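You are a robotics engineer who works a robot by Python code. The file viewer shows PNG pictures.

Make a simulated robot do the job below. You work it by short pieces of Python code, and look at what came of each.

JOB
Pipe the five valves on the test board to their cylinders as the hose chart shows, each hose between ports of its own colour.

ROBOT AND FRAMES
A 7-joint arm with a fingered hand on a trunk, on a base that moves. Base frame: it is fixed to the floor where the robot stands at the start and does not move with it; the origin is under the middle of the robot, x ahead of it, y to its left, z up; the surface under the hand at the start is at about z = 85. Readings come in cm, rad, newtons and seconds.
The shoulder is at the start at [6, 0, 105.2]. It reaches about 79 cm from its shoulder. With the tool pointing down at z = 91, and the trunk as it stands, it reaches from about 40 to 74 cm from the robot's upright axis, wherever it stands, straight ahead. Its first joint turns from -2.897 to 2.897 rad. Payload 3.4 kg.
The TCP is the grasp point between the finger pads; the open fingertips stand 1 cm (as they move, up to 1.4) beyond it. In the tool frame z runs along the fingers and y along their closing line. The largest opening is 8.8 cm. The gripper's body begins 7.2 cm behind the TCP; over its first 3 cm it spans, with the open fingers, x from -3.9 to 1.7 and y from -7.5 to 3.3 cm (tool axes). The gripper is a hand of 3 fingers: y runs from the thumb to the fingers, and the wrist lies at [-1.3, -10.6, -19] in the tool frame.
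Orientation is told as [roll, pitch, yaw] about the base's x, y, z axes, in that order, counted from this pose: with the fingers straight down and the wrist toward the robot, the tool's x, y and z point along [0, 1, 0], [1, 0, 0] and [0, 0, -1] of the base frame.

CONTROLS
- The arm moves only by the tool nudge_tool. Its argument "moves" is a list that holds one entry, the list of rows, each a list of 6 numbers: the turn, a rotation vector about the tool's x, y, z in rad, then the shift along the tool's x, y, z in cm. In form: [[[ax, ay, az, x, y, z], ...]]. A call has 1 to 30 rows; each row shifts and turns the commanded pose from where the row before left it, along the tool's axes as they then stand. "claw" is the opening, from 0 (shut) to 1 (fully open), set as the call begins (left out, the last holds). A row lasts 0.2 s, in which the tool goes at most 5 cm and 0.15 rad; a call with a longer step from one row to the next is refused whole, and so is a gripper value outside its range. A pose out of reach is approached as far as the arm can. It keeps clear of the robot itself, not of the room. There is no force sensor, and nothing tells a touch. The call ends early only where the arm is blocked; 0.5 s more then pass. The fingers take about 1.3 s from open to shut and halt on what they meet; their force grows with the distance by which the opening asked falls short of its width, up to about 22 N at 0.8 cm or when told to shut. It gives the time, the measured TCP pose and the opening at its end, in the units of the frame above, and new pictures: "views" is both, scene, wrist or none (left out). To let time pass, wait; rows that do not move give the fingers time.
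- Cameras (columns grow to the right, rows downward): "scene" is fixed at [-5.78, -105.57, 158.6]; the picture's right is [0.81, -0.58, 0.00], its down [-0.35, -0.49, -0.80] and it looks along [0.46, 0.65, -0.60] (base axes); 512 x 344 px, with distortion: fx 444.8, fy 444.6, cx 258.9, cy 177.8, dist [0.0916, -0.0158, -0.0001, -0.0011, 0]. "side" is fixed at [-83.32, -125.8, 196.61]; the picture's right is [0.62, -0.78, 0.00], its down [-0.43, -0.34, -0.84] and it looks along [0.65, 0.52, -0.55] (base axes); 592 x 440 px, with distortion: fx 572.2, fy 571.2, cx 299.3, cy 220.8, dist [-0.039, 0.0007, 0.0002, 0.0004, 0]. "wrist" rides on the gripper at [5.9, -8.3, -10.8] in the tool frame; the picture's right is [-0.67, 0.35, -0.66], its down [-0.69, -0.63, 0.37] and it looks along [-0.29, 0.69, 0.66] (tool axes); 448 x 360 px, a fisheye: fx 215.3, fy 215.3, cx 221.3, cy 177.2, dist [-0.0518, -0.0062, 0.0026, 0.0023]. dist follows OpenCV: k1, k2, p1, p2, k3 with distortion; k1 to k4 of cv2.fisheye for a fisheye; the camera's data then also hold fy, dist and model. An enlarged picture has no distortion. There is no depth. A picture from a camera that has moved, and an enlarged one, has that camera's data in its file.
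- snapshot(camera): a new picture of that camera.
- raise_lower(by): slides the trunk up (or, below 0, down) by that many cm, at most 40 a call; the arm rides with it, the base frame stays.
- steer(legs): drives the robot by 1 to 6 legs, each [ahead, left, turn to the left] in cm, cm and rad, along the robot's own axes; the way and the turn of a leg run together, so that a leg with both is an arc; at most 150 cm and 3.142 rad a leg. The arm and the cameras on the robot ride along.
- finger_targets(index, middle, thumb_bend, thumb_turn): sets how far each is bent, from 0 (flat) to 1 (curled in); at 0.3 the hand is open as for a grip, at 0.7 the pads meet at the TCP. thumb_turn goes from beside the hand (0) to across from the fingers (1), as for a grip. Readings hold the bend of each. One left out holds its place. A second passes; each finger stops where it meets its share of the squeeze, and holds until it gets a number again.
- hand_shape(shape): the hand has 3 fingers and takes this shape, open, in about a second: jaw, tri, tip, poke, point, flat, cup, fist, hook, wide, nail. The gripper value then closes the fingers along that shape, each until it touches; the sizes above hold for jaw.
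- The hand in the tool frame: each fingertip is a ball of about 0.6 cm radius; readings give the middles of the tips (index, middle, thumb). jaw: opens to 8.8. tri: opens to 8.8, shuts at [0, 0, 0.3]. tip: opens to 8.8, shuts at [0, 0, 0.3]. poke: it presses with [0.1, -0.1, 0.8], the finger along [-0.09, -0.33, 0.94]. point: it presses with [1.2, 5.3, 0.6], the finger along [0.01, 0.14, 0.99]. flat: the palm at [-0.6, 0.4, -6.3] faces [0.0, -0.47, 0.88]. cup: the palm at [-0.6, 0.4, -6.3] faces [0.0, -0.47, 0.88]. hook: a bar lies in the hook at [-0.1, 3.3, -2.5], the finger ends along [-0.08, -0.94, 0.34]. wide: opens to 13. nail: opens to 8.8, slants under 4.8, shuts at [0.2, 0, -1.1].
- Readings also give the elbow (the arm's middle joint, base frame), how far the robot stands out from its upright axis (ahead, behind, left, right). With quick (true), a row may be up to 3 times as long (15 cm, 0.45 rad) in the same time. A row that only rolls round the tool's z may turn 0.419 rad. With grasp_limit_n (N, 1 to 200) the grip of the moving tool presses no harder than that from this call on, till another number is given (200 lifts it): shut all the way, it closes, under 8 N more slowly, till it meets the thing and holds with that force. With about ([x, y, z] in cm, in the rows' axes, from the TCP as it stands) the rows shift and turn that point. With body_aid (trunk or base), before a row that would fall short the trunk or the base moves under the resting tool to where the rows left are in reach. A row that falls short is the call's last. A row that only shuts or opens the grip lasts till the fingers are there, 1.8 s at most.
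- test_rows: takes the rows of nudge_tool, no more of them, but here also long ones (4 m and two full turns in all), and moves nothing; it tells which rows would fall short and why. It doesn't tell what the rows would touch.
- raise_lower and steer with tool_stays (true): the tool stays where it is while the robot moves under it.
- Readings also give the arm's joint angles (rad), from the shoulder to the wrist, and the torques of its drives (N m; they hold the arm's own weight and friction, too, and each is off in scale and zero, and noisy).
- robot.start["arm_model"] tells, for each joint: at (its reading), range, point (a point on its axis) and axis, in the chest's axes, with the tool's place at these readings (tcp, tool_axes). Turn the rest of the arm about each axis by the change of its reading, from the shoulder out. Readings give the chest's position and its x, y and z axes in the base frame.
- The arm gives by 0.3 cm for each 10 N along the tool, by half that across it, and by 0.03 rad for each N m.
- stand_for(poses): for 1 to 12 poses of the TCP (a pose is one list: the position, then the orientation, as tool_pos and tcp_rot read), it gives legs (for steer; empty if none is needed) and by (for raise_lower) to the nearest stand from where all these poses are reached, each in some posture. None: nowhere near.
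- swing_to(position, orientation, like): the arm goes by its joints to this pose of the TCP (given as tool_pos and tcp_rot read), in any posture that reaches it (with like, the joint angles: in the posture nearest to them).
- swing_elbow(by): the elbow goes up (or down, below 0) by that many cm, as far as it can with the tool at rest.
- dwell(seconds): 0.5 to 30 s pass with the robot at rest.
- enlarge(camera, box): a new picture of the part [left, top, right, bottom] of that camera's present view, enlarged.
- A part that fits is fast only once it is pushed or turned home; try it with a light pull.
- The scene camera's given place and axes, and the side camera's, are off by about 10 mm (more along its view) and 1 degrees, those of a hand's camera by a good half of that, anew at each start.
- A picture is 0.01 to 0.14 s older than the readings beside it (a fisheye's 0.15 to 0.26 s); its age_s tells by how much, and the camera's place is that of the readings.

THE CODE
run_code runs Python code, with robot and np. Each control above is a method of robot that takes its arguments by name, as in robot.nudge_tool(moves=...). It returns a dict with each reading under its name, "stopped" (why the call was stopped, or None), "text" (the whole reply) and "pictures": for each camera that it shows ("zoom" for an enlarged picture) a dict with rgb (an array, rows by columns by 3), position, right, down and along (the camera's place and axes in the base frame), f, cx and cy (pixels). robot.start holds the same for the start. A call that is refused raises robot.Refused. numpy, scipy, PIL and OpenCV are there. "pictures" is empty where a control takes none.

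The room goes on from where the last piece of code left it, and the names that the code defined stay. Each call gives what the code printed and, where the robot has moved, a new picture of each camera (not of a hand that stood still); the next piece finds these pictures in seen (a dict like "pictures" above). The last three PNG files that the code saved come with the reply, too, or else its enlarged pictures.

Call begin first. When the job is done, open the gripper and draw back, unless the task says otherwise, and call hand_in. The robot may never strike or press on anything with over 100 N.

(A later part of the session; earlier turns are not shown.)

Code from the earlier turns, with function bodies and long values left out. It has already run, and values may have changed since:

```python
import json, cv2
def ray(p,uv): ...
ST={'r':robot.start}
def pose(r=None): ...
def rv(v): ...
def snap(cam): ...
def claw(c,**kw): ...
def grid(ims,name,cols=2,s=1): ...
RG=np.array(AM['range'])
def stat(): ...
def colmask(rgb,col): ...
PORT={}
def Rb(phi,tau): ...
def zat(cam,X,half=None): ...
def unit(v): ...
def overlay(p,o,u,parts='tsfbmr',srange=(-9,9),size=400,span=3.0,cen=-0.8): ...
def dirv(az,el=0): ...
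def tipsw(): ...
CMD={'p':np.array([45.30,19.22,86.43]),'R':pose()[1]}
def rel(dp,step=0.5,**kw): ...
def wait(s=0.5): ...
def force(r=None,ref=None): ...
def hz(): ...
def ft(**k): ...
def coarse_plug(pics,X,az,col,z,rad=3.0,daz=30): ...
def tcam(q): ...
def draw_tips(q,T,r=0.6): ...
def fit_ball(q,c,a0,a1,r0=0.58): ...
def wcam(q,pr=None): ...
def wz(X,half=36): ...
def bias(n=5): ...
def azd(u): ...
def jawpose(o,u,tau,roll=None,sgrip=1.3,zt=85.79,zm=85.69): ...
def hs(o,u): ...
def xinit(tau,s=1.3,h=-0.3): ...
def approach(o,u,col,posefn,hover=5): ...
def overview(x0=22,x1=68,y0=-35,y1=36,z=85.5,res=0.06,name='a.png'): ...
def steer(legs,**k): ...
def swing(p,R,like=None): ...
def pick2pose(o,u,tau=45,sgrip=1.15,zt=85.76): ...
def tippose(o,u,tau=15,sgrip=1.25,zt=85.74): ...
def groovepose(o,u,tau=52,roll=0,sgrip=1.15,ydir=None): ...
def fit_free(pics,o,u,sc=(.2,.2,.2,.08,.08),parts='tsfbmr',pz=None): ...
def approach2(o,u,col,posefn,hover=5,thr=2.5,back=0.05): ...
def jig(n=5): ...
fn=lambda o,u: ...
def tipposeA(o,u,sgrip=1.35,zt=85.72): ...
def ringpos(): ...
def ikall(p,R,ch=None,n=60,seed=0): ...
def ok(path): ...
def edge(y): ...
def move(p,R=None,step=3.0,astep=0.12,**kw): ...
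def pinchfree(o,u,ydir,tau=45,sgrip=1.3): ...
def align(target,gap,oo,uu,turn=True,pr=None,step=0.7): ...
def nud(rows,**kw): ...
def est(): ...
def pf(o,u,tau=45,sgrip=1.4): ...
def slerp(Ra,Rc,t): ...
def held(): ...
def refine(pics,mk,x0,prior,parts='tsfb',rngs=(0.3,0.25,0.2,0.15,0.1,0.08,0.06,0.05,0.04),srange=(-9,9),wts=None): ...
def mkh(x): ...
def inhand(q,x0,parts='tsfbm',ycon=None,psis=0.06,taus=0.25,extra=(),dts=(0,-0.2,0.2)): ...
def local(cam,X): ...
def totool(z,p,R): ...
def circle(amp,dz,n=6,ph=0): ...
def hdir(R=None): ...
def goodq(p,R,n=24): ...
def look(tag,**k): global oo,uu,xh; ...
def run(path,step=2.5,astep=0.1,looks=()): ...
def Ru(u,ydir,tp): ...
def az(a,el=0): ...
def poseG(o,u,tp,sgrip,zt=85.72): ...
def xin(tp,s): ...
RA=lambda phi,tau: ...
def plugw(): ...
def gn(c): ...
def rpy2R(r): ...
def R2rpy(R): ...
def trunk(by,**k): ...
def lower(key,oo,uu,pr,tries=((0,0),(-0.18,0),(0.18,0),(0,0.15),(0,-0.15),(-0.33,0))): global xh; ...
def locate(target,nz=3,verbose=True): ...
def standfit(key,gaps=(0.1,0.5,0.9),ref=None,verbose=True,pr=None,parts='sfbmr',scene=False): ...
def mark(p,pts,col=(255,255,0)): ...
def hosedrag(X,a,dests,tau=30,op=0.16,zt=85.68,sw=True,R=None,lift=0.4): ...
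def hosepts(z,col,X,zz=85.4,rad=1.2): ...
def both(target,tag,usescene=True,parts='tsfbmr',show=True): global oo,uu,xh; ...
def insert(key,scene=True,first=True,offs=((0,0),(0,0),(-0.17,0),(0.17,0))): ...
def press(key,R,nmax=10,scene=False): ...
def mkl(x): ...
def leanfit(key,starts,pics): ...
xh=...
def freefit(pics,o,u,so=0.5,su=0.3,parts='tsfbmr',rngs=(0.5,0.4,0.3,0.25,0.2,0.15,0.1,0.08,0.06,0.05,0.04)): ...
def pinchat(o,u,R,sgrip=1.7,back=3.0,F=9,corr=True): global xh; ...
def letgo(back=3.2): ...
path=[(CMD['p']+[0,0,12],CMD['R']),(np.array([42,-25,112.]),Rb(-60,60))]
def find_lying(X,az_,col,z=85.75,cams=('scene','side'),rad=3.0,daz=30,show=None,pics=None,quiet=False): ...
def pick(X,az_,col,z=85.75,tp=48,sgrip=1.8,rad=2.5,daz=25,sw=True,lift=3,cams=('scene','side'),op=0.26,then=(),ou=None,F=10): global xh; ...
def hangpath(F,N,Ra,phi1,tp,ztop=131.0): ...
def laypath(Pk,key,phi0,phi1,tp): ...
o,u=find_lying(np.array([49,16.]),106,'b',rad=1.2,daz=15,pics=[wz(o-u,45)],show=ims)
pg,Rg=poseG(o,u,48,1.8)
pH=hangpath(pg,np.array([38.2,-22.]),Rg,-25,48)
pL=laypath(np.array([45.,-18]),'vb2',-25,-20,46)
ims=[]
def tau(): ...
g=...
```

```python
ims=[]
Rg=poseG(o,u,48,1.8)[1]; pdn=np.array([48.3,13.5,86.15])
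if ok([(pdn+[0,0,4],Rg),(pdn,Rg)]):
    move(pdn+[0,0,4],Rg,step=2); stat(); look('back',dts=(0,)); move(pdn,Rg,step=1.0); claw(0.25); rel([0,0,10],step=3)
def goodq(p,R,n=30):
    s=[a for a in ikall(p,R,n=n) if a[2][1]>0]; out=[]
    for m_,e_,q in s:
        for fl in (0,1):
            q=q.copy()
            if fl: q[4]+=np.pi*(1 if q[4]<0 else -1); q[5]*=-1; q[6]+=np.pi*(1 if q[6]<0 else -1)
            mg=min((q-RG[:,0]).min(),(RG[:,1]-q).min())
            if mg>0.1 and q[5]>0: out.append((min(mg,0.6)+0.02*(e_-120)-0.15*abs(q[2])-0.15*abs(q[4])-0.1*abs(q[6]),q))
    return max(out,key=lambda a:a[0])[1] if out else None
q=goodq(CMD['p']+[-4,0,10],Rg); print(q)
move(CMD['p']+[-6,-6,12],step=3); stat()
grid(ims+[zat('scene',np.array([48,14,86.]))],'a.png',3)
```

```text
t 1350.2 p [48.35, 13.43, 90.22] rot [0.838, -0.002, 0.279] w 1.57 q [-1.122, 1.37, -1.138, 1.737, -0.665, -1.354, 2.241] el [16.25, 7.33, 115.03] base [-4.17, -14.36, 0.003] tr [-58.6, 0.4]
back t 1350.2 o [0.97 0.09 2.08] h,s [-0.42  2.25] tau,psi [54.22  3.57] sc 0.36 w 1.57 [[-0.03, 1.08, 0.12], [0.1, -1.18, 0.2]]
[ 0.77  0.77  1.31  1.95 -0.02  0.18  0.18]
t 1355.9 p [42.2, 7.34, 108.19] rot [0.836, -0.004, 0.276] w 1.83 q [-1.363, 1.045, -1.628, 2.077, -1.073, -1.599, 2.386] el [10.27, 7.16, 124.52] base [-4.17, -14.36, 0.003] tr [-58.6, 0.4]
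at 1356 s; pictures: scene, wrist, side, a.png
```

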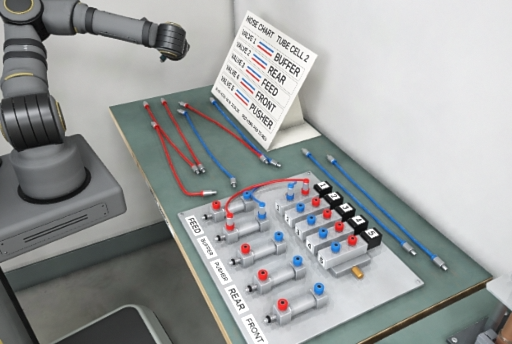

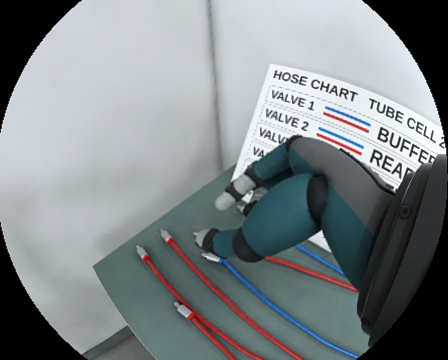

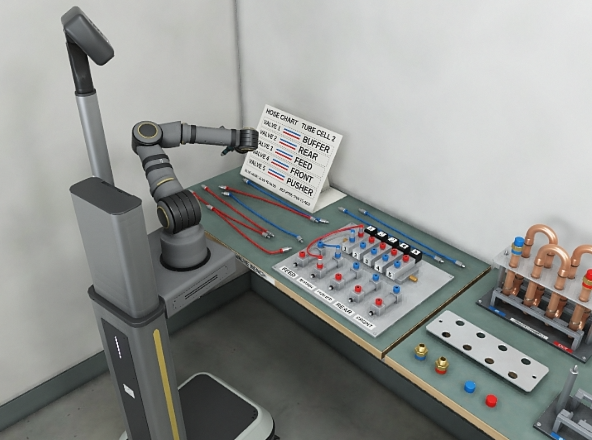

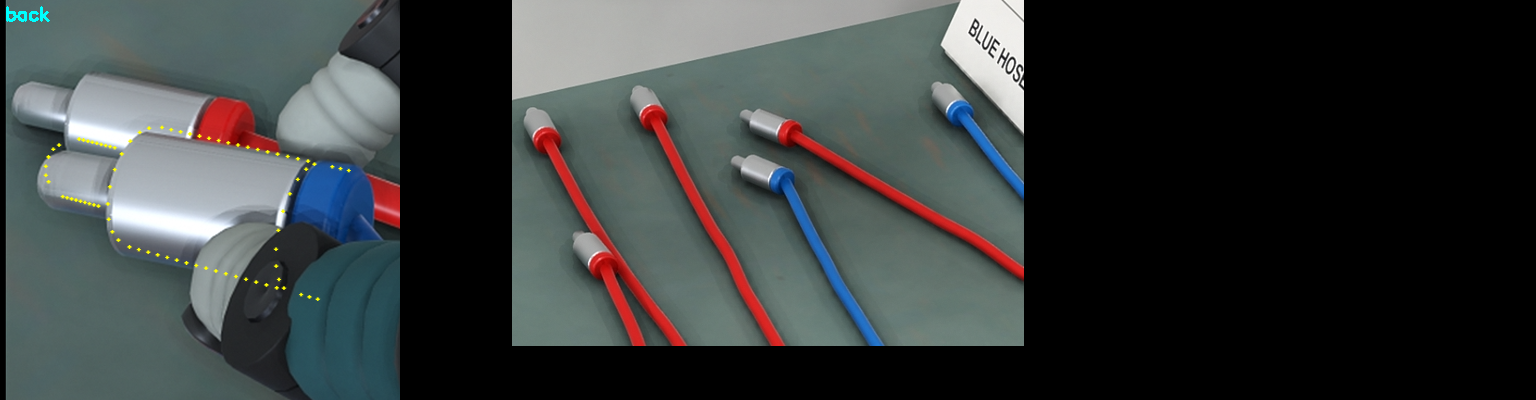

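```python
ims=[]
move(np.array([36,2,114.]),step=3)
o,u=find_lying(np.array([48.3,14.]),106,'b',rad=2,daz=25); o=o-[0.25,0,0]
pg,Rg=poseG(o,u,48,1.8)
swing(np.array([38,4,112.]),Rg,like=[0.3,0.3,0.5,2.2,1.7,0.5,-1.5]); stat()
Nn,_=find_lying(np.array([42.5,-24.]),-100,'b',rad=3,daz=40); Nr=Nn-2.7*_
pH=hangpath(pg,Nr,Rg,-25,50); pL=laypath(np.array([45.,-18]),'vb2',-25,-20,47)
g=pick(None,None,'b',ou=(o,u),op=0.24,sw=False,then=pH+pL); stat()
if g and ok(pH+pL):
    g=run(pH,step=3.0,astep=0.13,looks=(1,4)); ims.append(snap('scene')); stat()
    if g and 25<tau()<70 and ok(pL):
        g=run(pL[:2],step=2.0) and run(pL[2:],step=3.0); wait(); look('hover',dts=(0,))
stat(); grid(ims,'a.png',3)
```

```text
plug [49.03 15.5  85.75] az 78.0 scores 5.5 0.13
t 1362.2 p [37.93, 4.1, 112.0] rot [0.834, -0.004, -0.211] w 1.83 q [0.175, -0.367, 0.382, 2.452, 1.532, 0.394, -0.55] el [-3.97, -11.91, 137.08] base [-4.17, -14.36, 0.003] tr [-58.6, 0.4]
plug [ 41.15 -27.43  85.75] az -117.1 scores 4.2 0.54
NOT OK: would fall short: row 7, 8, 9, 10, 11, 12, 13, 14, 15 (row 7: joint 7 at its end (1 is at the shoulder); short by 14.6 cm and 0.384 rad; another posture of the arm reaches the last pose; with body_aid the robot looks for a place from which the rows are in reach)
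fingertips at the last pose, as now bent (base frame): [[46.3, -47.7, 97.0], [43.4, -48.7, 100.8], [45.1, -50.8, 97.1]]
t 1362.5 p [37.92, 4.07, 111.99] rot [0.834, -0.004, -0.211] w 1.83 q [0.175, -0.367, 0.38, 2.454, 1.531, 0.394, -0.55] el [-3.69, -11.94, 136.54] base [-4.17, -14.36, 0.003] tr [-58.6, 0.4]
t 1362.5 p [37.92, 4.07, 111.99] rot [0.834, -0.004, -0.211] w 1.83 q [0.175, -0.367, 0.38, 2.454, 1.531, 0.394, -0.55] el [-3.69, -11.94, 136.54] base [-4.17, -14.36, 0.003] tr [-58.6, 0.4]
Traceback (most recent call last):
  File "code152", line 13, in <module>
    stat(); grid(ims,'a.png',3)
            ~~~~^^^^^^^^^^^^^^^
  File "code6", line 15, in grid
    h=max(i.shape[0] for i in ims); w=max(i.shape[1] for i in ims); rows=(len(ims)+cols-1)//cols
ValueError: max() iterable argument is empty
at 1363 s; pictures: scene, wrist, side, 2546_zoom.png, 2548_zoom.png, 2549_zoom.png
```

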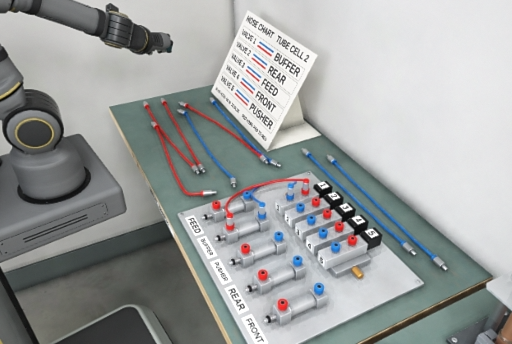

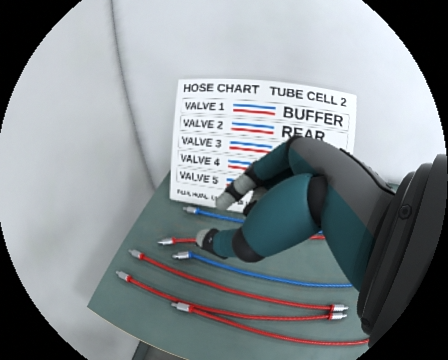

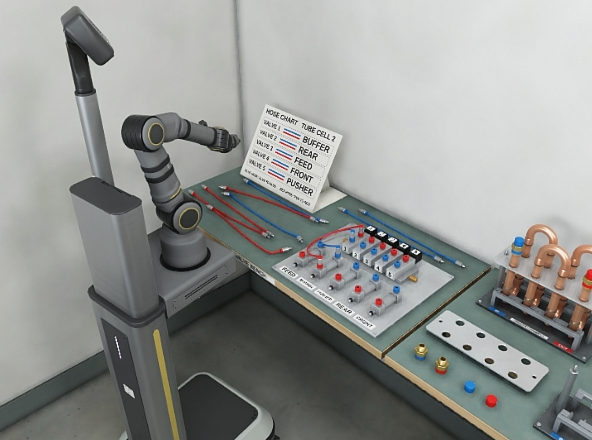

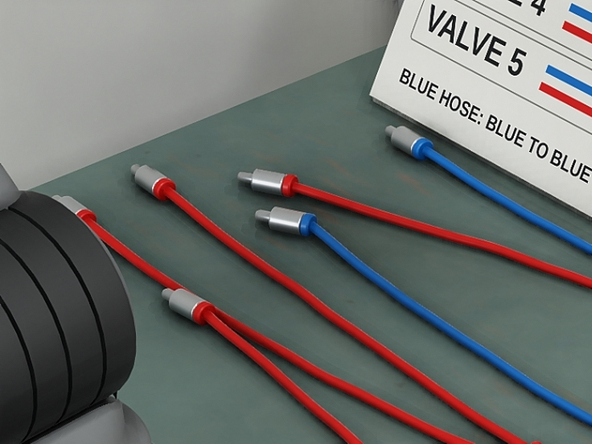

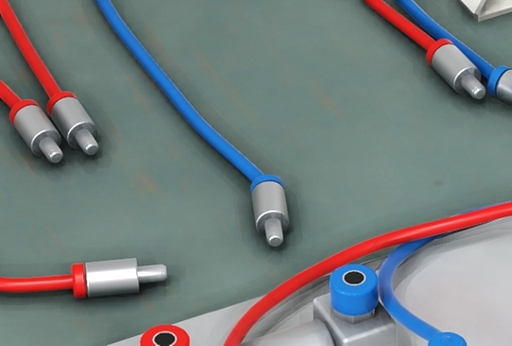

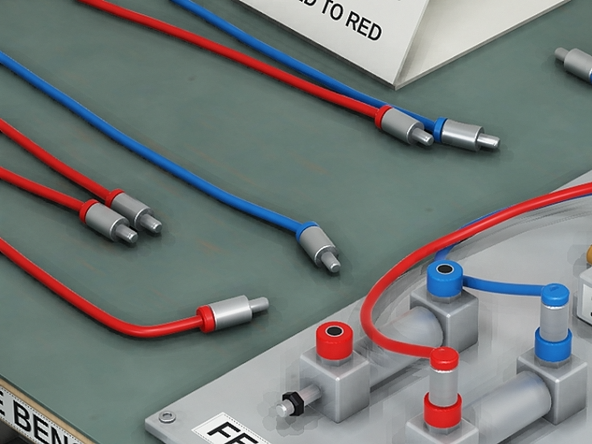

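```python
ims=[]
steer([[0,17,0]])
o,u=find_lying(np.array([48.3,14.]),106,'b',rad=2,daz=25,pics=[wz(np.array([48.3,14,85.75]),45)],show=ims)
pg,Rg=poseG(o,u,48,1.8); q=goodq(pg+[-2,0,12],Rg); print(q)
swing(pg+[-2,0,14],Rg,like=q); stat()
pH=hangpath(pg,Nr,Rg,-25,50); pL=laypath(np.array([45.,-18]),'vb2',-25,-20,47)
g=pick(None,None,'b',ou=(o,u),op=0.24,sw=False,then=pH); stat()
if g and ok(pH):
    g=run(pH,step=3.0,astep=0.13,looks=(1,4)); ims.append(snap('scene')); stat()
grid(ims,'a.png',3)
```

```text
base [-3.99, 2.75, -0.003] None
plug [48.05 15.92 85.75] az 97.1 scores 5.0 0.16
[ 0.32  0.49  0.2   2.04  1.56  0.74 -1.31]
t 1366.3 p [46.34, 13.82, 99.96] rot [0.84, 0.002, 0.125] w 1.83 q [0.276, 0.421, 0.154, 2.047, 1.524, 0.77, -1.225] el [15.58, -0.48, 133.9] base [-3.99, 2.73, -0.003] tr [-58.6, 0.4]
plug [47.59 15.51 85.75] az 107.6 scores 2.5 0.52
touch [(0.14, 0.3), (0.06, 0.4), (-0.02, 3.3)] tips [85.79 85.9 ]
lift t 1379.2 o [ 1.19 -0.06  1.64] h,s [-0.11  2.03] tau,psi [51.   -1.28] sc 0.54 w 0.88 [[0.08, 1.1, 0.39], [0.0, -1.1, 0.17]]
t 1379.2 p [48.29, 13.63, 88.89] rot [0.838, 0.003, 0.302] w 0.88 q [0.255, 0.871, 0.119, 1.74, 1.452, 0.86, -1.41] el [23.64, -2.5, 125.59] base [-3.99, 2.73, -0.003] tr [-58.6, 0.4]
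w1 t 1383.5 o [ 1.26 -0.01  1.73] h,s [-0.15  2.13] tau,psi [49.8  -0.09] sc 0.55 w 0.8 [[0.08, 1.1, 0.39], [0.1, -1.08, 0.2]]
w4 t 1389.2 o [1.37 0.01 1.61] h,s [-0.23  2.1 ] tau,psi [43.49  1.07] sc 0.53 w 0.85 [[0.0, 1.04, 0.29], [0.12, -1.12, 0.22]]
t 1389.2 p [42.44, -25.11, 131.07] rot [-0.696, 0.002, 1.137] w 0.85 q [-1.71, -0.476, -2.217, 0.918, 0.405, 1.449, -1.99] el [6.75, -10.64, 133.26] base [-3.99, 2.73, -0.003] tr [-58.6, 0.4]
at 1390 s; pictures: scene, wrist, side, a.png
```

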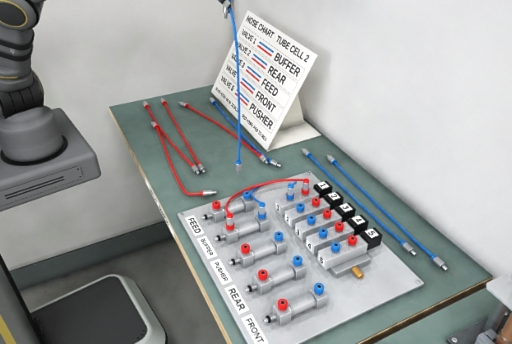

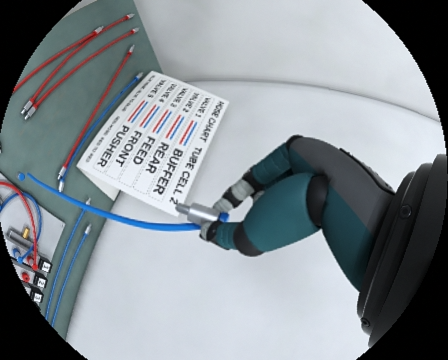

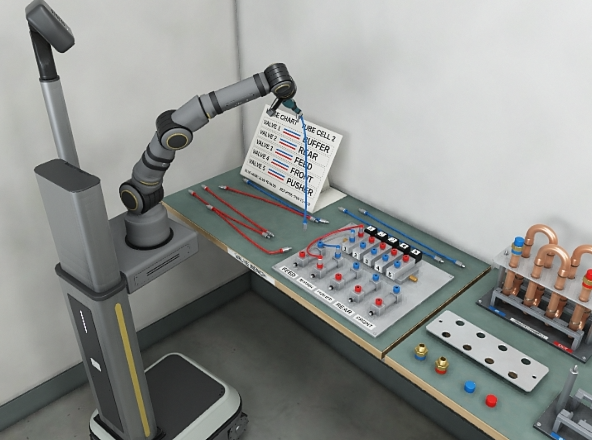

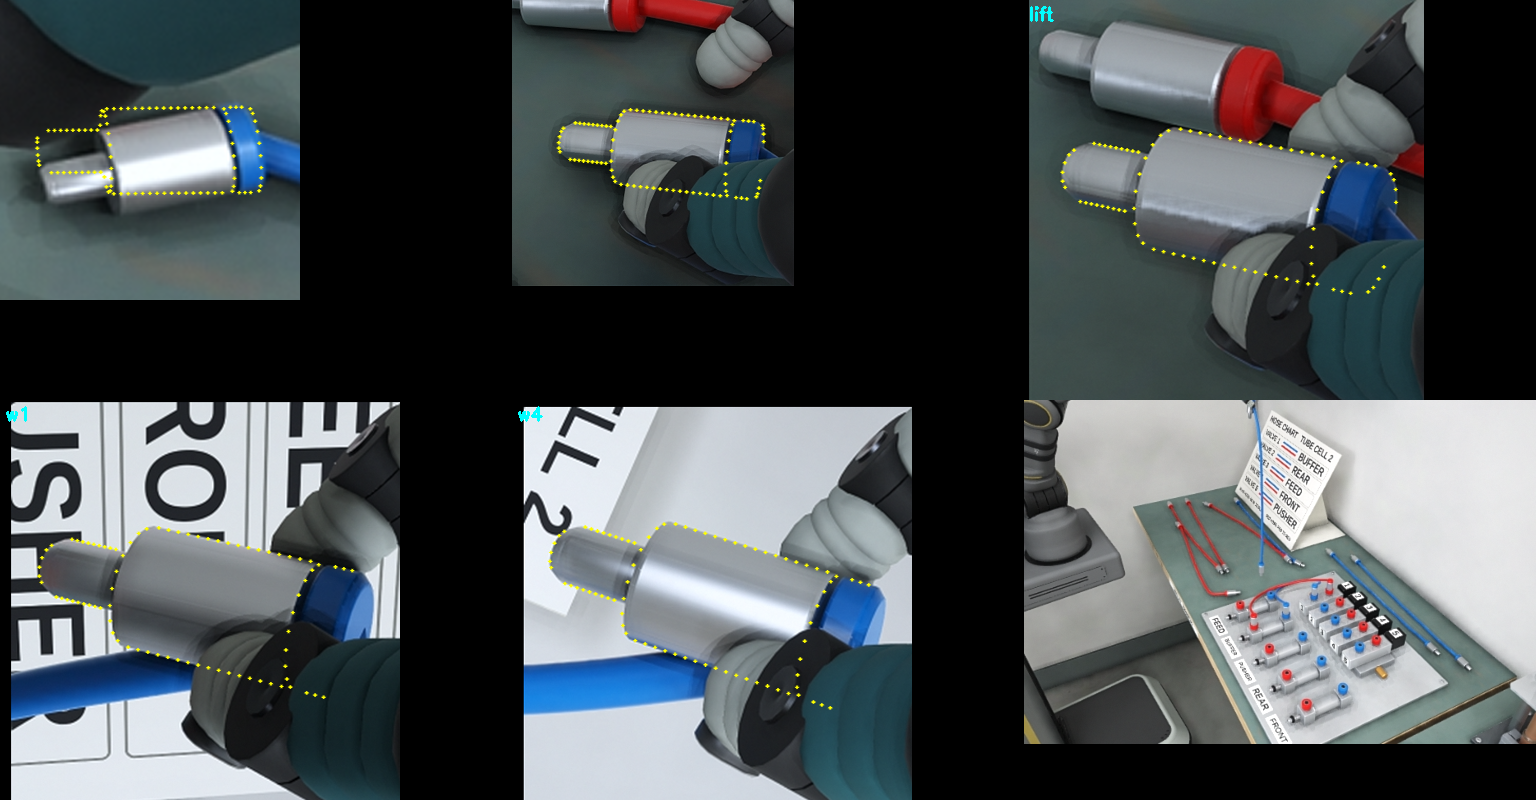

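```python
ims=[]
steer([[0,-22,0]],tool_stays=True)
pL=laypath(np.array([44.,-18]),'vb2',-25,-20,44)
def finish(key,phi,scene=True,back=3.2):
    wait(); look('hover',dts=(0,-0.2,0.2))
    if not (24<tau()<68 and held()): print('bad grip'); return
    d=insert(key,scene=scene); print('depth',d)
    if d>0.42: letgo(back); return press(key,Rb(phi,50))
if ok(pL+[(PORT['vb2']+[0,0,2],Rb(-20,40))]):
    g=run(pL[:2],step=2.0) and run(pL[2:],step=3.0); ims.append(cv2.resize(zat('scene',PORT['vb2']+[0,4,2],40)['rgb'],(400,270)))
    if g: finish('vb2',-20)
stat(); grid(ims,'a.png',4)
```

```text
base [-4.05, -19.25, -0.006] None
hover t 1408.9 o [1.43 0.11 1.64] h,s [-0.52  2.11] tau,psi [35.05  0.15] sc 0.55 w 0.63 [[-0.05, 1.05, 0.4], [0.02, -1.08, 0.34]]
  locate ['vr2', 'vb2', 'vr3', 'vb3', 'vr4', 'vb4'] d [0.08 0.07 0.05] res 0.4
  tip-port [0.1  0.2  2.49] axis [-0.14  0.06 -0.99]
  a h,s [-0.47  2.1 ] tau,psi [35.1  0.4] sc 0.42 tip-port [-0.02 -0.07  0.83] axis [-0.  0. -1.] n 4 1 w 0.63
  try0 h,s [-0.44  2.08] tau,psi [34.8  0. ] sc 0.38 tip-port [-0.09 -0.04 -0.25] axis [-0.01 -0.   -1.  ] n 3 1 w 0.63
   F [1.  0.2 0.1]
  vb2 gap 0.95 lean(deg) x -0.2 y -0.1 off [-0.04 -0.03] score 0.37 n 3
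  vb2 gap 0.89 lean(deg) x -2.1 y -2.5 off [ 0.   -0.03] score 0.37 n 2
   F [0.8 0.4 3.3] 0.51
  vb2 gap 0.77 lean(deg) x -0.4 y 2.0 off [ 0.01 -0.03] score 0.33 n 3
   F [1.2 0.7 3.7] 0.47
  vb2 gap 0.58 lean(deg) x -0.0 y 1.9 off [ 0.   -0.03] score 0.30 n 2
   F [1.2 0.9 3.8] 0.47
depth 0.6247762151190324
  vb2 gap 0.67 lean(deg) x -3.4 y -2.1 off [-0.08 -0.05] score 0.57 n 5
  press 0 over 0.50 F [ 1.  2. 15.] gap 0.52 lean 0.6 0.7 [0.12, 0.79, 0.32]
  press 1 over 0.66 F [ 2.  2. 18.] gap 0.43 lean 0.1 -0.8 [0.12, 0.79, 0.32]
  press 2 over 0.47 F [ 1.  1. 13.] gap 0.06 lean -0.9 0.5 [0.12, 0.79, 0.32]
  press 3 over 0.71 F [ 1.  1. 19.] gap 0.04 lean -1.3 -0.2 [0.12, 0.79, 0.32]
  vb2 gap 0.05 lean(deg) x -0.8 y -0.3 off [-0.06 -0.02] score 0.55 n 5
t 1441.0 p [45.12, -49.8, 96.92] rot [-0.695, 0.0, 1.222] w 0.33 q [-1.543, -1.058, -2.075, 1.503, 0.051, 0.791, -2.438] el [4.66, -42.87, 122.84] base [-4.05, -19.24, -0.006] tr [-58.6, 0.4]
at 1441 s; pictures: scene, wrist, side, a.png
```

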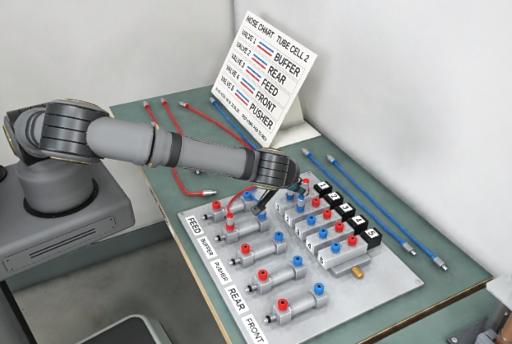

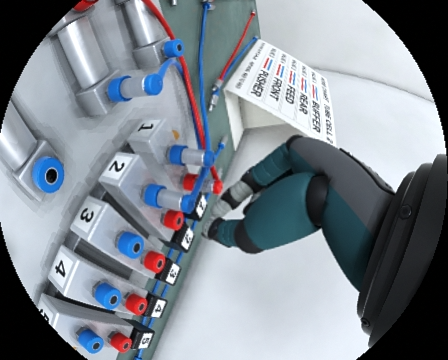

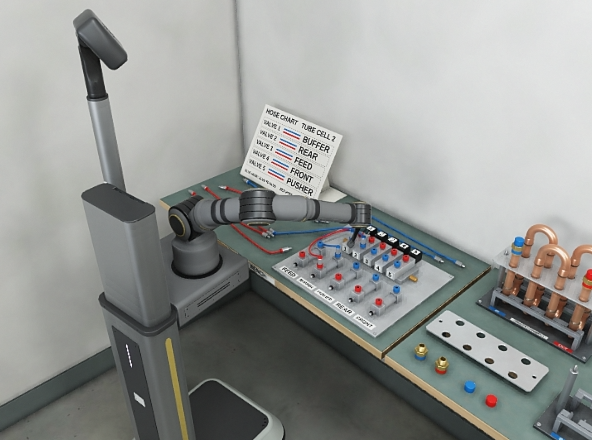

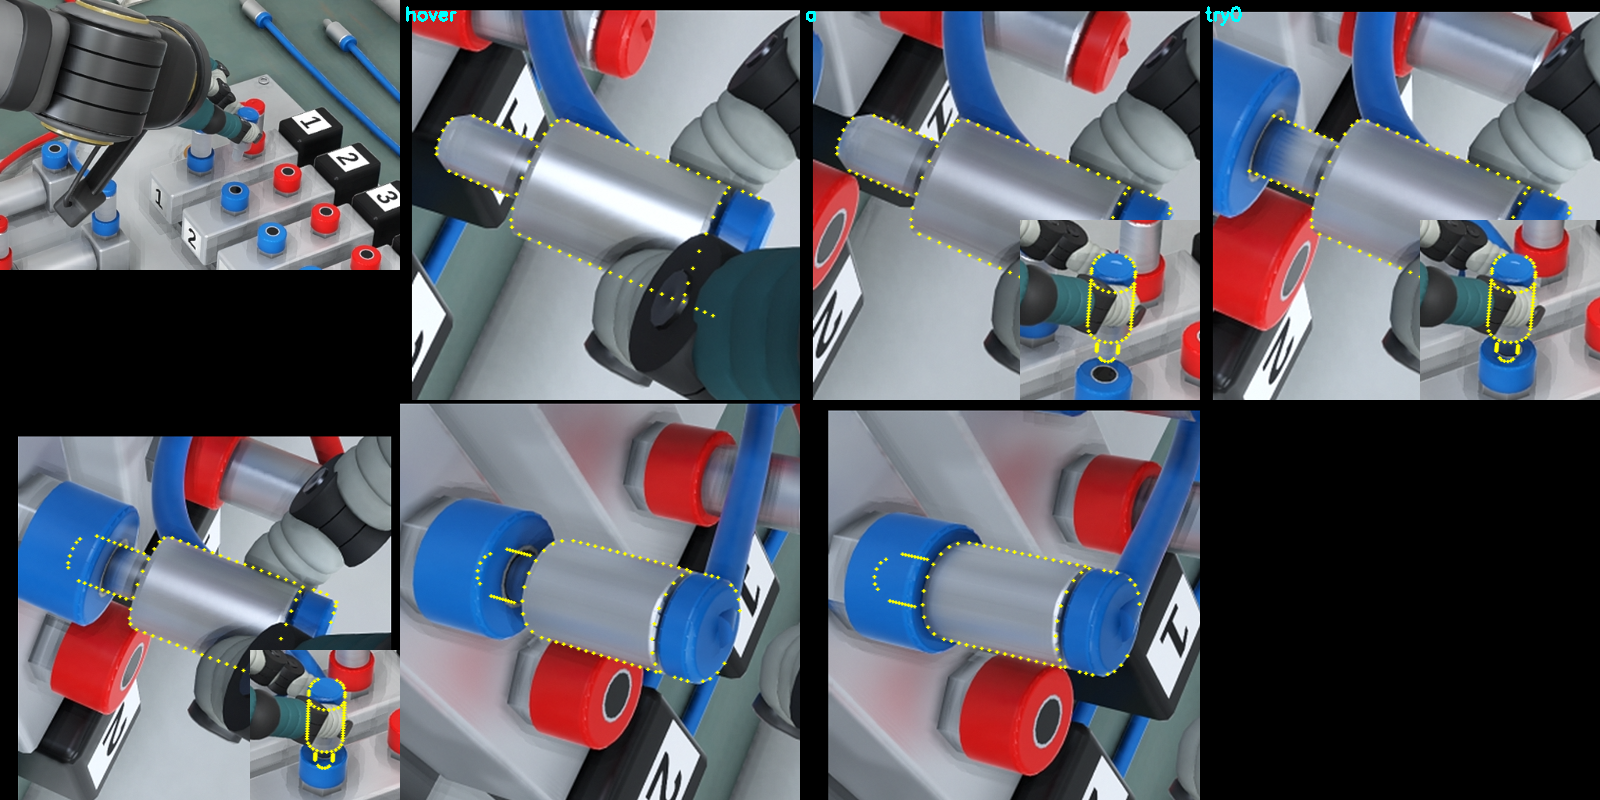

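```python
def away(p=(44,-12,112),R=None,up=10):
    R=Rb(-60,65) if R is None else R
    path=[(CMD['p']+[-1,0,up],CMD['R']),(np.array(p,float),R)]
    if ok(path):
        for p_,R_ in path: move(p_,R_,step=4,astep=0.14)
    else: move(*path[0]); swing(np.array(p,float),R,like=goodq(np.array(p,float),R))
away((42,0,112)); stat()
overview(22,66,-62,8,85.6,0.07)
```

```text
t 1446.0 p [41.96, 0.07, 112.03] rot [-0.436, 0.0, 0.521] w 0.33 q [-0.075, 0.0, 0.565, 1.925, -0.695, 0.682, 0.398] el [5.18, -17.29, 137.76] base [-4.05, -19.24, -0.006] tr [-58.6, 0.4]
at 1446 s; pictures: scene, wrist, side, a.png
```

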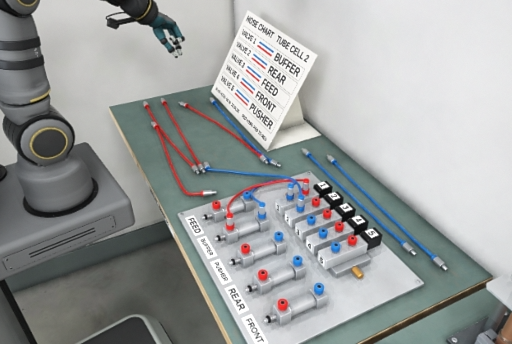

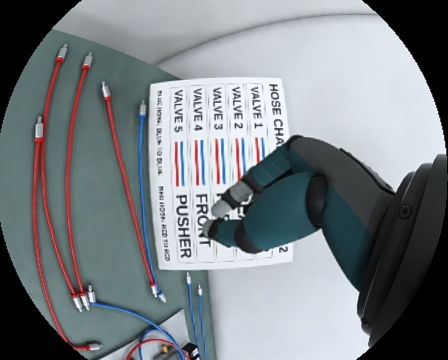

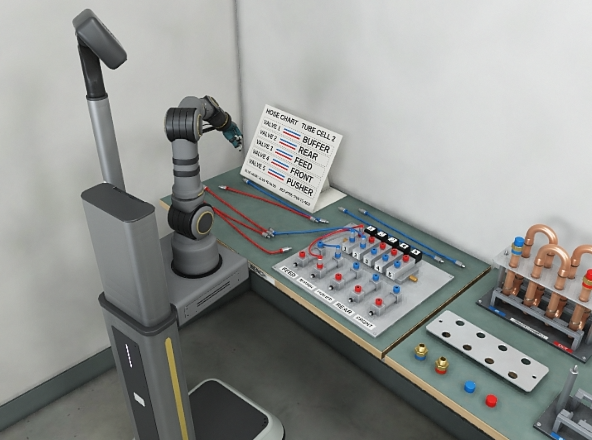

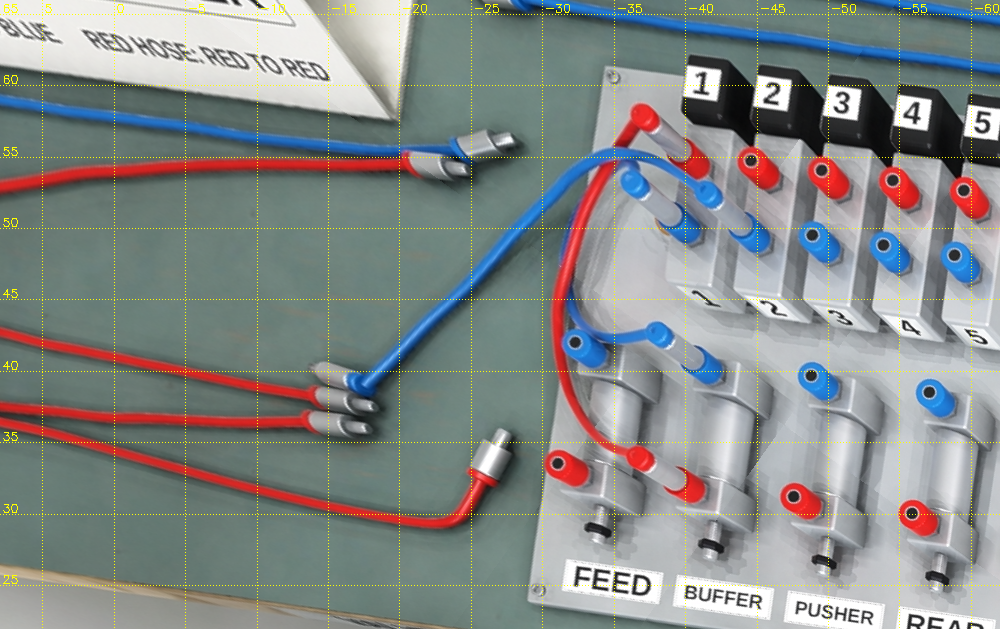

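```python
def hose3d(X,col,pics=None,zs=np.arange(85.3,89,0.1),rad=1.3):
    "a point of a hose near X and its azimuth, from two views"
    X=np.array(X,float); pics=pics or [zat('scene',X),wz(X)]; Ds=[]
    for p in pics:
        yy,xx=np.nonzero(colmask(p['rgb'],col)); Ds.append((p['position'],np.array([ray(p,np.array(v,float)) for v in zip(xx[::7],yy[::7])])))
    best=None
    for z in zs:
        cs=[]
        for k,(c0,D) in enumerate(Ds):
            Pn=(c0+D*((z-c0[2])/D[:,2])[:,None])[:,:2]-([0.25,0] if k==0 else [0,0]); c=X[:2] if k==0 else cs[0][0]
            for it in range(2):
                Q=Pn[np.linalg.norm(Pn-c,axis=1)<rad]
                if len(Q)<8: break
                c=Q.mean(0)
            if len(Q)<8: break
            cs.append((c,np.linalg.svd(Q-c,full_matrices=False)[2][0]))
        if len(cs)<2: continue
        d=cs[1][1]; e=abs((cs[0][0]-cs[1][0])@np.array([-d[1],d[0]]))
        if best is None or e<best[0]: best=(e,np.r_[cs[1][0],z],np.degrees(np.arctan2(d[1],d[0]))%180)
    return best
ims=[]
o,u=find_lying(np.array([39.7,-15.7]),72,'b',rad=1.0,daz=15,show=ims); ring=o-2.7*u
e,c,a=hose3d(ring+3.5*az(-45),'b'); print(e,c,a)
hosedrag(c,a,[c[:2]+5.5*az(-12)[:2]],tau=15,zt=max(85.68,c[2]-0.05))
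move(CMD['p']+[-2,8,9],step=3); wait()
ims+=[zat('scene',np.array([45,-19,86.]),30)]
grid(ims,'a.png',3)
```

```text
plug [ 39.82 -15.09  85.75] az 72.1 scores 4.2 0.29
0.08066500946593562 [ 41.42 -20.05  85.6 ] 140.71511811747894
hose pinch w 0.0 [[0.16, 0.4, 0.39], [-0.67, -0.35, -4.27], [0.06, -0.71, 0.42]]
at 1464 s; pictures: scene, wrist, side, a.png
```

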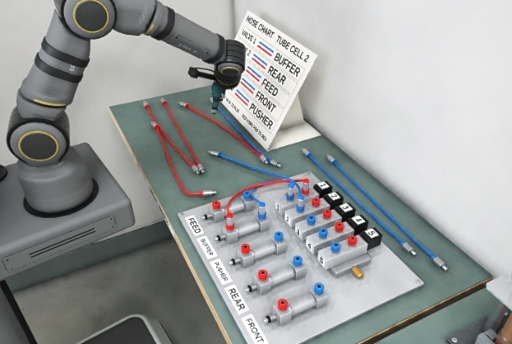

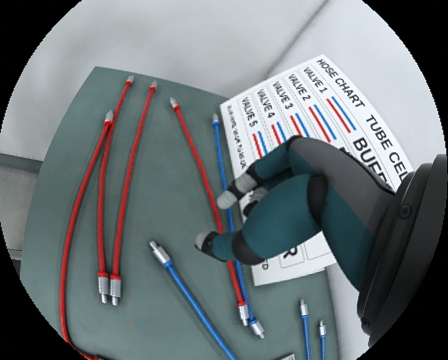

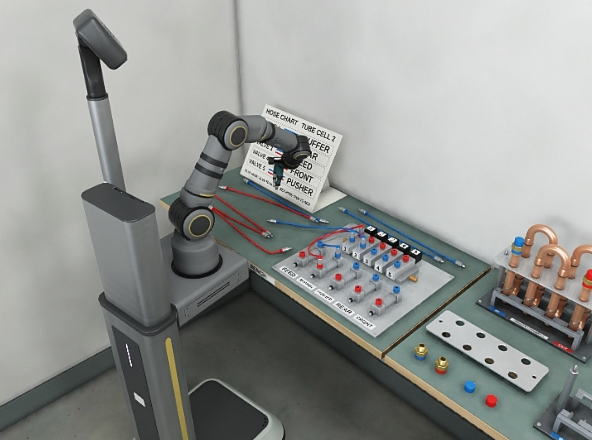

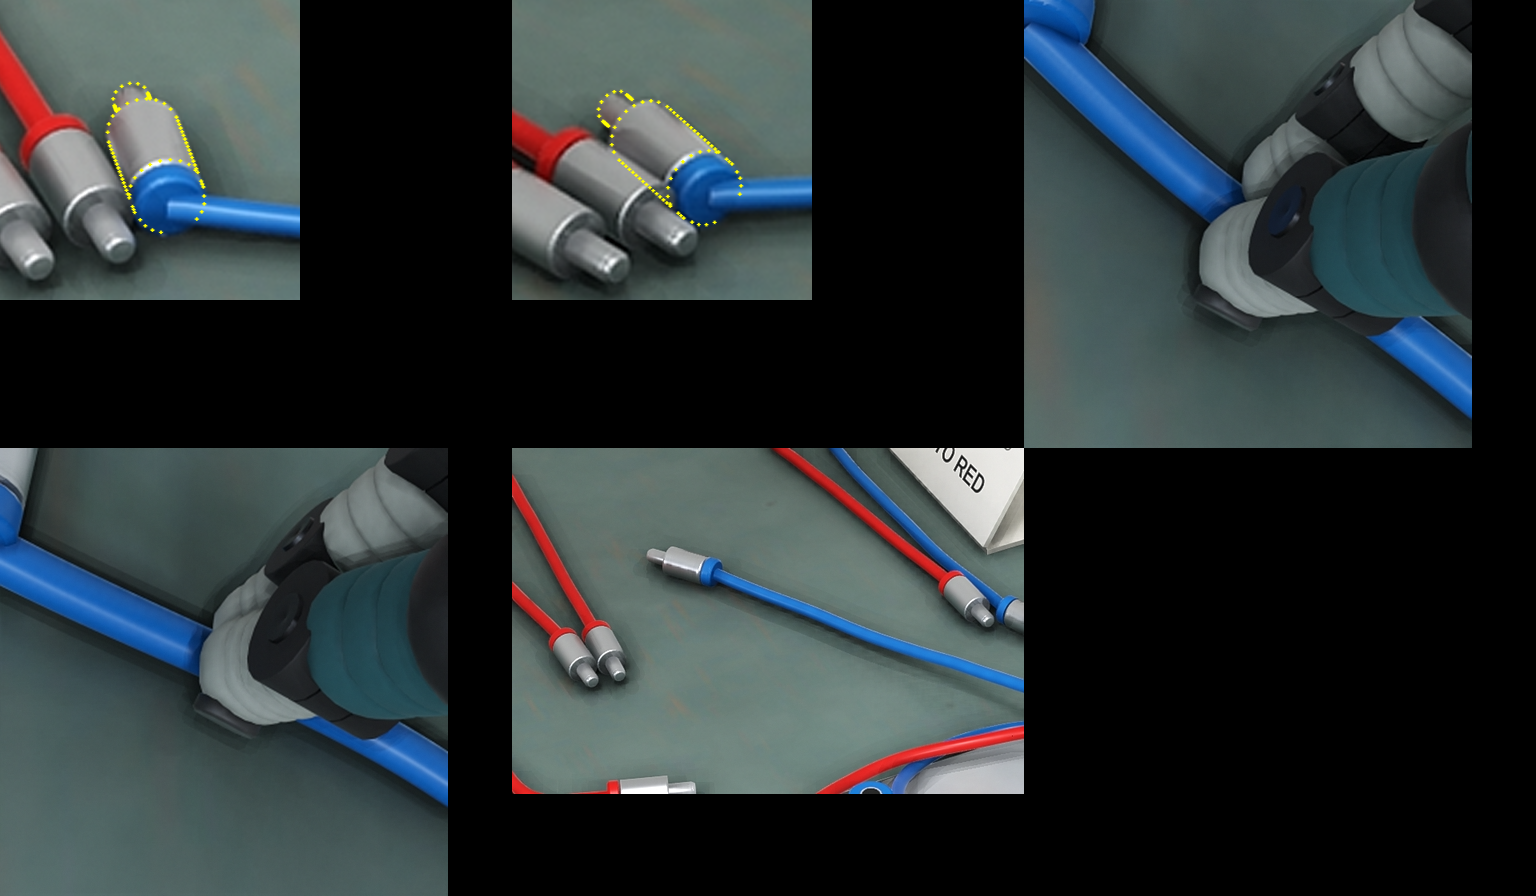

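```python
ims=[]
o,u=find_lying(np.array([45,-12.7]),122,'b',rad=2.5,daz=20); o=o-[0.25,0,0]
pg,Rg=poseG(o,u,50,1.8)
pA=[(np.array([46,-19,93.]),slerp(Rg,Rb(-55,50),0.55)),(np.array([46,-24,100.5]),Rb(-45,50)),(np.array([45,-26,101.]),Rb(-15,50))]
g=pick(None,None,'b',tp=50,ou=(o,u),then=pA); stat()
if g and ok(pA) and run(pA,step=2.5,astep=0.13,looks=(2,)):
    steer([[-4.5,-32,0]]); stat()
    pB=[(PORT['cb4']+[1.5,1,8],Rb(10,48)),(PORT['cb4']+[0,0,5.8],Rb(12,48))]
    if ok(pB+[(PORT['cb4']+[0,0,2],Rb(12,40))]): run(pB,step=2); wait(); look('hover')
    ims.append(cv2.resize(zat('scene',PORT['cb4']+[0,4,2],40)['rgb'],(400,270)))
stat(); grid(ims,'a.png',3)
```

```text
plug [ 44.04 -11.28  85.75] az 118.7 scores 5.7 0.38
plug [ 44.33 -10.96  85.75] az 104.7 scores 4.8 0.19
touch [(-0.02, 1.5), (-0.1, 2.4), (-0.18, 5.1)] tips [85.65 85.81]
lift t 1477.1 o [ 1.13 -0.28  1.55] h,s [-0.13  1.91] tau,psi [49.93 -5.98] sc 0.43 w 0.82 [[0.09, 1.01, 0.4], [0.15, -1.22, 0.31]]
t 1477.1 p [44.84, -13.06, 88.65] rot [0.873, -0.004, 0.259] w 0.82 q [0.438, 0.838, 0.159, 1.868, 1.419, 0.908, -1.504] el [22.06, -27.99, 126.12] base [-4.05, -19.24, -0.006] tr [-58.6, 0.4]
w2 t 1484.0 o [1.2  0.02 1.61] h,s [-0.08  2.  ] tau,psi [50.86  1.34] sc 0.15 w 0.89 [[0.13, 1.1, 0.4], [0.1, -1.22, 0.2]]
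base [-8.32, -51.2, -0.008] None
t 1486.6 p [40.33, -57.95, 100.87] rot [-0.696, 0.0, 1.313] w 0.98 q [1.649, 0.681, 1.382, 2.176, 0.367, 0.342, -2.372] el [-0.46, -68.33, 131.39] base [-8.32, -51.2, -0.008] tr [-58.6, 0.4]
hover t 1489.5 o [ 1.53 -0.1   1.69] h,s [0.12 2.28] tau,psi [50.74 -2.16] sc 0.18 w 0.82 [[0.05, 0.94, 0.44], [0.08, -1.21, 0.23]]
t 1489.5 p [35.59, -60.19, 96.46] rot [-0.731, -0.002, 1.78] w 0.82 q [1.665, 0.942, 1.225, 2.035, 0.094, 0.782, -2.702] el [-1.25, -73.27, 125.92] base [-8.32, -51.19, -0.008] tr [-58.6, 0.4]
at 1490 s; pictures: scene, wrist, side, a.png
```

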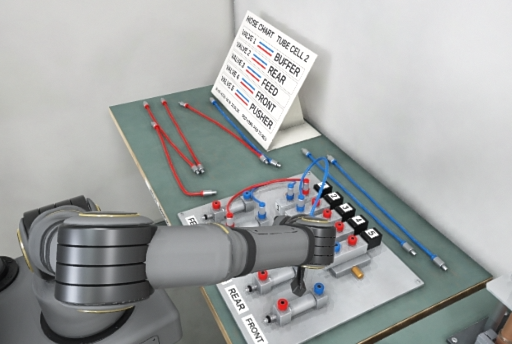

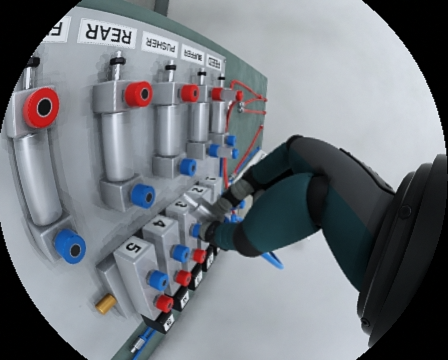

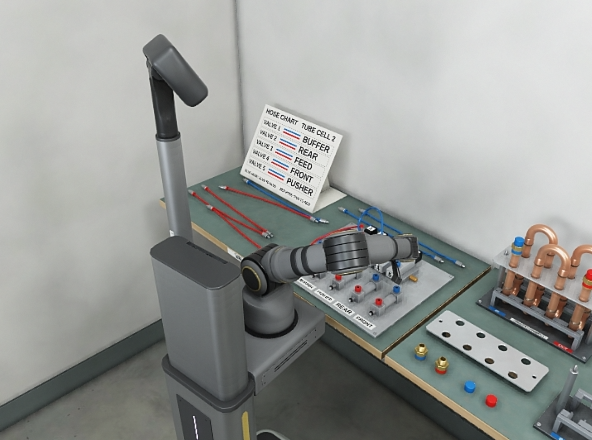

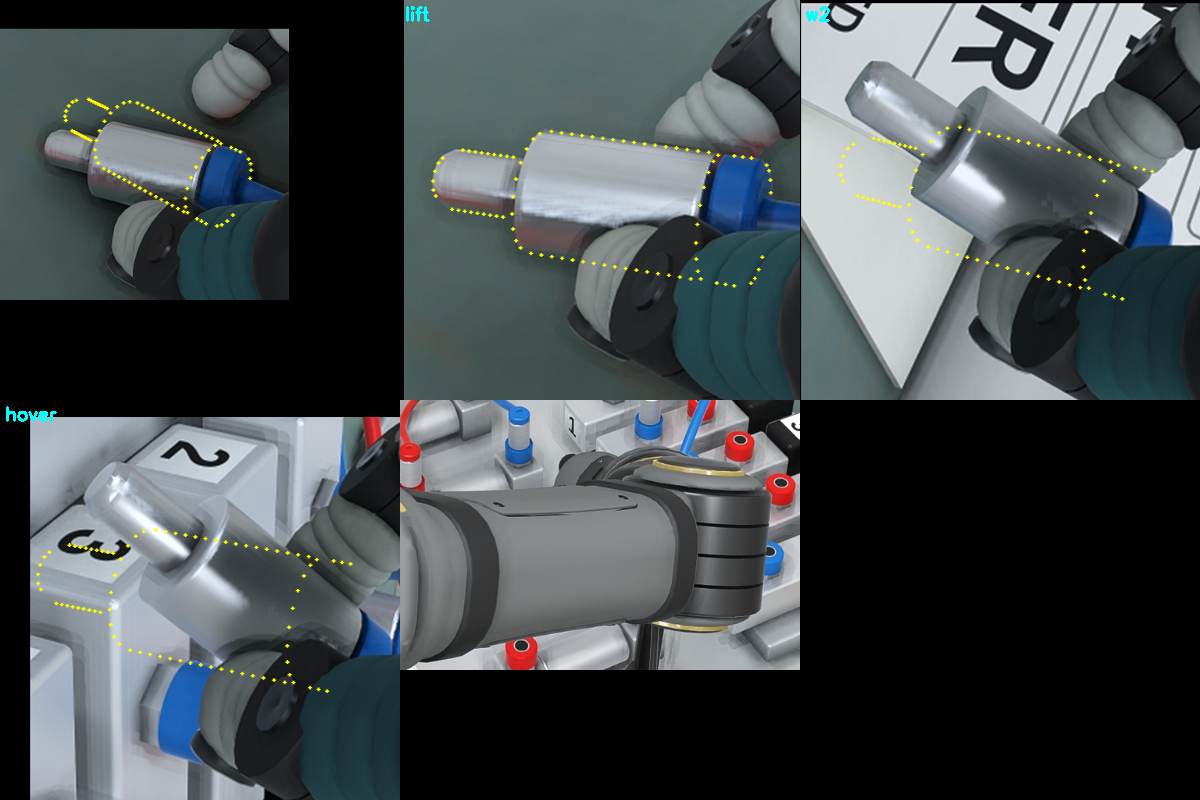

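```python
import inspect
ims=[]
print(pose())
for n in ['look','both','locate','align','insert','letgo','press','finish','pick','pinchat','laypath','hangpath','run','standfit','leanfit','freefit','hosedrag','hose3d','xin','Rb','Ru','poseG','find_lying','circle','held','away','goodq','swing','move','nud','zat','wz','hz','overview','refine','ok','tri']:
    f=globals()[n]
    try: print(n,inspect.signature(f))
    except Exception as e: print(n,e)
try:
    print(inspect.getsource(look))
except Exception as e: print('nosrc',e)
w=robot.snapshot(camera='wrist')['pictures']['wrist']
from PIL import Image
Image.fromarray(w['rgb']).resize((1344,1080),Image.LANCZOS).save('w.png')
s=robot.snapshot(camera='scene')['pictures']['scene']
Image.fromarray(s['rgb']).resize((1536,1032),Image.LANCZOS).save('s.png')
```

```text
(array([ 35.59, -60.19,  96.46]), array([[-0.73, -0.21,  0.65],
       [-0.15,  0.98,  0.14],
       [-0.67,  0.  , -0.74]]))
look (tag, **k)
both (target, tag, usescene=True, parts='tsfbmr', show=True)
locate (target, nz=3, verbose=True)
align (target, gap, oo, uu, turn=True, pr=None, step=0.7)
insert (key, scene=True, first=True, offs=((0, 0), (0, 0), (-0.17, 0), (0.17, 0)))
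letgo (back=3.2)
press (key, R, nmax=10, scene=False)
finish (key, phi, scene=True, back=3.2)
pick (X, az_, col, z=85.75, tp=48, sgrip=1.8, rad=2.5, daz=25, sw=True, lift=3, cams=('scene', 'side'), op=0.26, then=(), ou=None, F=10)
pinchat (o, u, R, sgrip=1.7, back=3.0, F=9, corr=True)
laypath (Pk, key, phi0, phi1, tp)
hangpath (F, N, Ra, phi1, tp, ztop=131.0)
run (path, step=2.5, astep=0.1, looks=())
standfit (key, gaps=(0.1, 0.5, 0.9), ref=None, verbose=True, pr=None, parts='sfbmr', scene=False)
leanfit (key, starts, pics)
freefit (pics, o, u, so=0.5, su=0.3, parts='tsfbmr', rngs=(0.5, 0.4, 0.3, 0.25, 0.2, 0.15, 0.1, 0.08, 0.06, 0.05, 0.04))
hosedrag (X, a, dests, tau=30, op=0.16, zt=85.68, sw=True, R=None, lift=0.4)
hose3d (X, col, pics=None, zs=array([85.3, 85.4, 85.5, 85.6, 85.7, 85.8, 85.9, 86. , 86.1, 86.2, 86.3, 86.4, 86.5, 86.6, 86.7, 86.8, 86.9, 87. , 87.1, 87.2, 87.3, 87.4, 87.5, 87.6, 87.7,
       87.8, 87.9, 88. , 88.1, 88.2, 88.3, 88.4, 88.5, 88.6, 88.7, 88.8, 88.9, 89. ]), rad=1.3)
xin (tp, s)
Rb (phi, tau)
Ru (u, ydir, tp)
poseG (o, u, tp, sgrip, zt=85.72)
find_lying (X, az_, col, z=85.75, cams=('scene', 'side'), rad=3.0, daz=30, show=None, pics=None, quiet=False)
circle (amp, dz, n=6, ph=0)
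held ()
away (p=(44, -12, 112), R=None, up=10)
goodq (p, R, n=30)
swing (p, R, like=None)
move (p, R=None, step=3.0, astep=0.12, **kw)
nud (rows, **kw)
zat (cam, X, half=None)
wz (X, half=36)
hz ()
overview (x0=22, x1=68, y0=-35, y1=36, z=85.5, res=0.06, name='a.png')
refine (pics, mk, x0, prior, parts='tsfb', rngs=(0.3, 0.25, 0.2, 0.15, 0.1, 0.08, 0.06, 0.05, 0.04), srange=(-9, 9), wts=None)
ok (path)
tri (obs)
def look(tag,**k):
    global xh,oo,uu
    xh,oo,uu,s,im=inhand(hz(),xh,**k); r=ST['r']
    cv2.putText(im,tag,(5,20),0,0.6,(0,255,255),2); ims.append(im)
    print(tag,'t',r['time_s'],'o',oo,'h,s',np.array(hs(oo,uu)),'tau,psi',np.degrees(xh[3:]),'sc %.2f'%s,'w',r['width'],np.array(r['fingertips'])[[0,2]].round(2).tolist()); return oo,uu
at 1490 s; pictures: w.png, s.png
```

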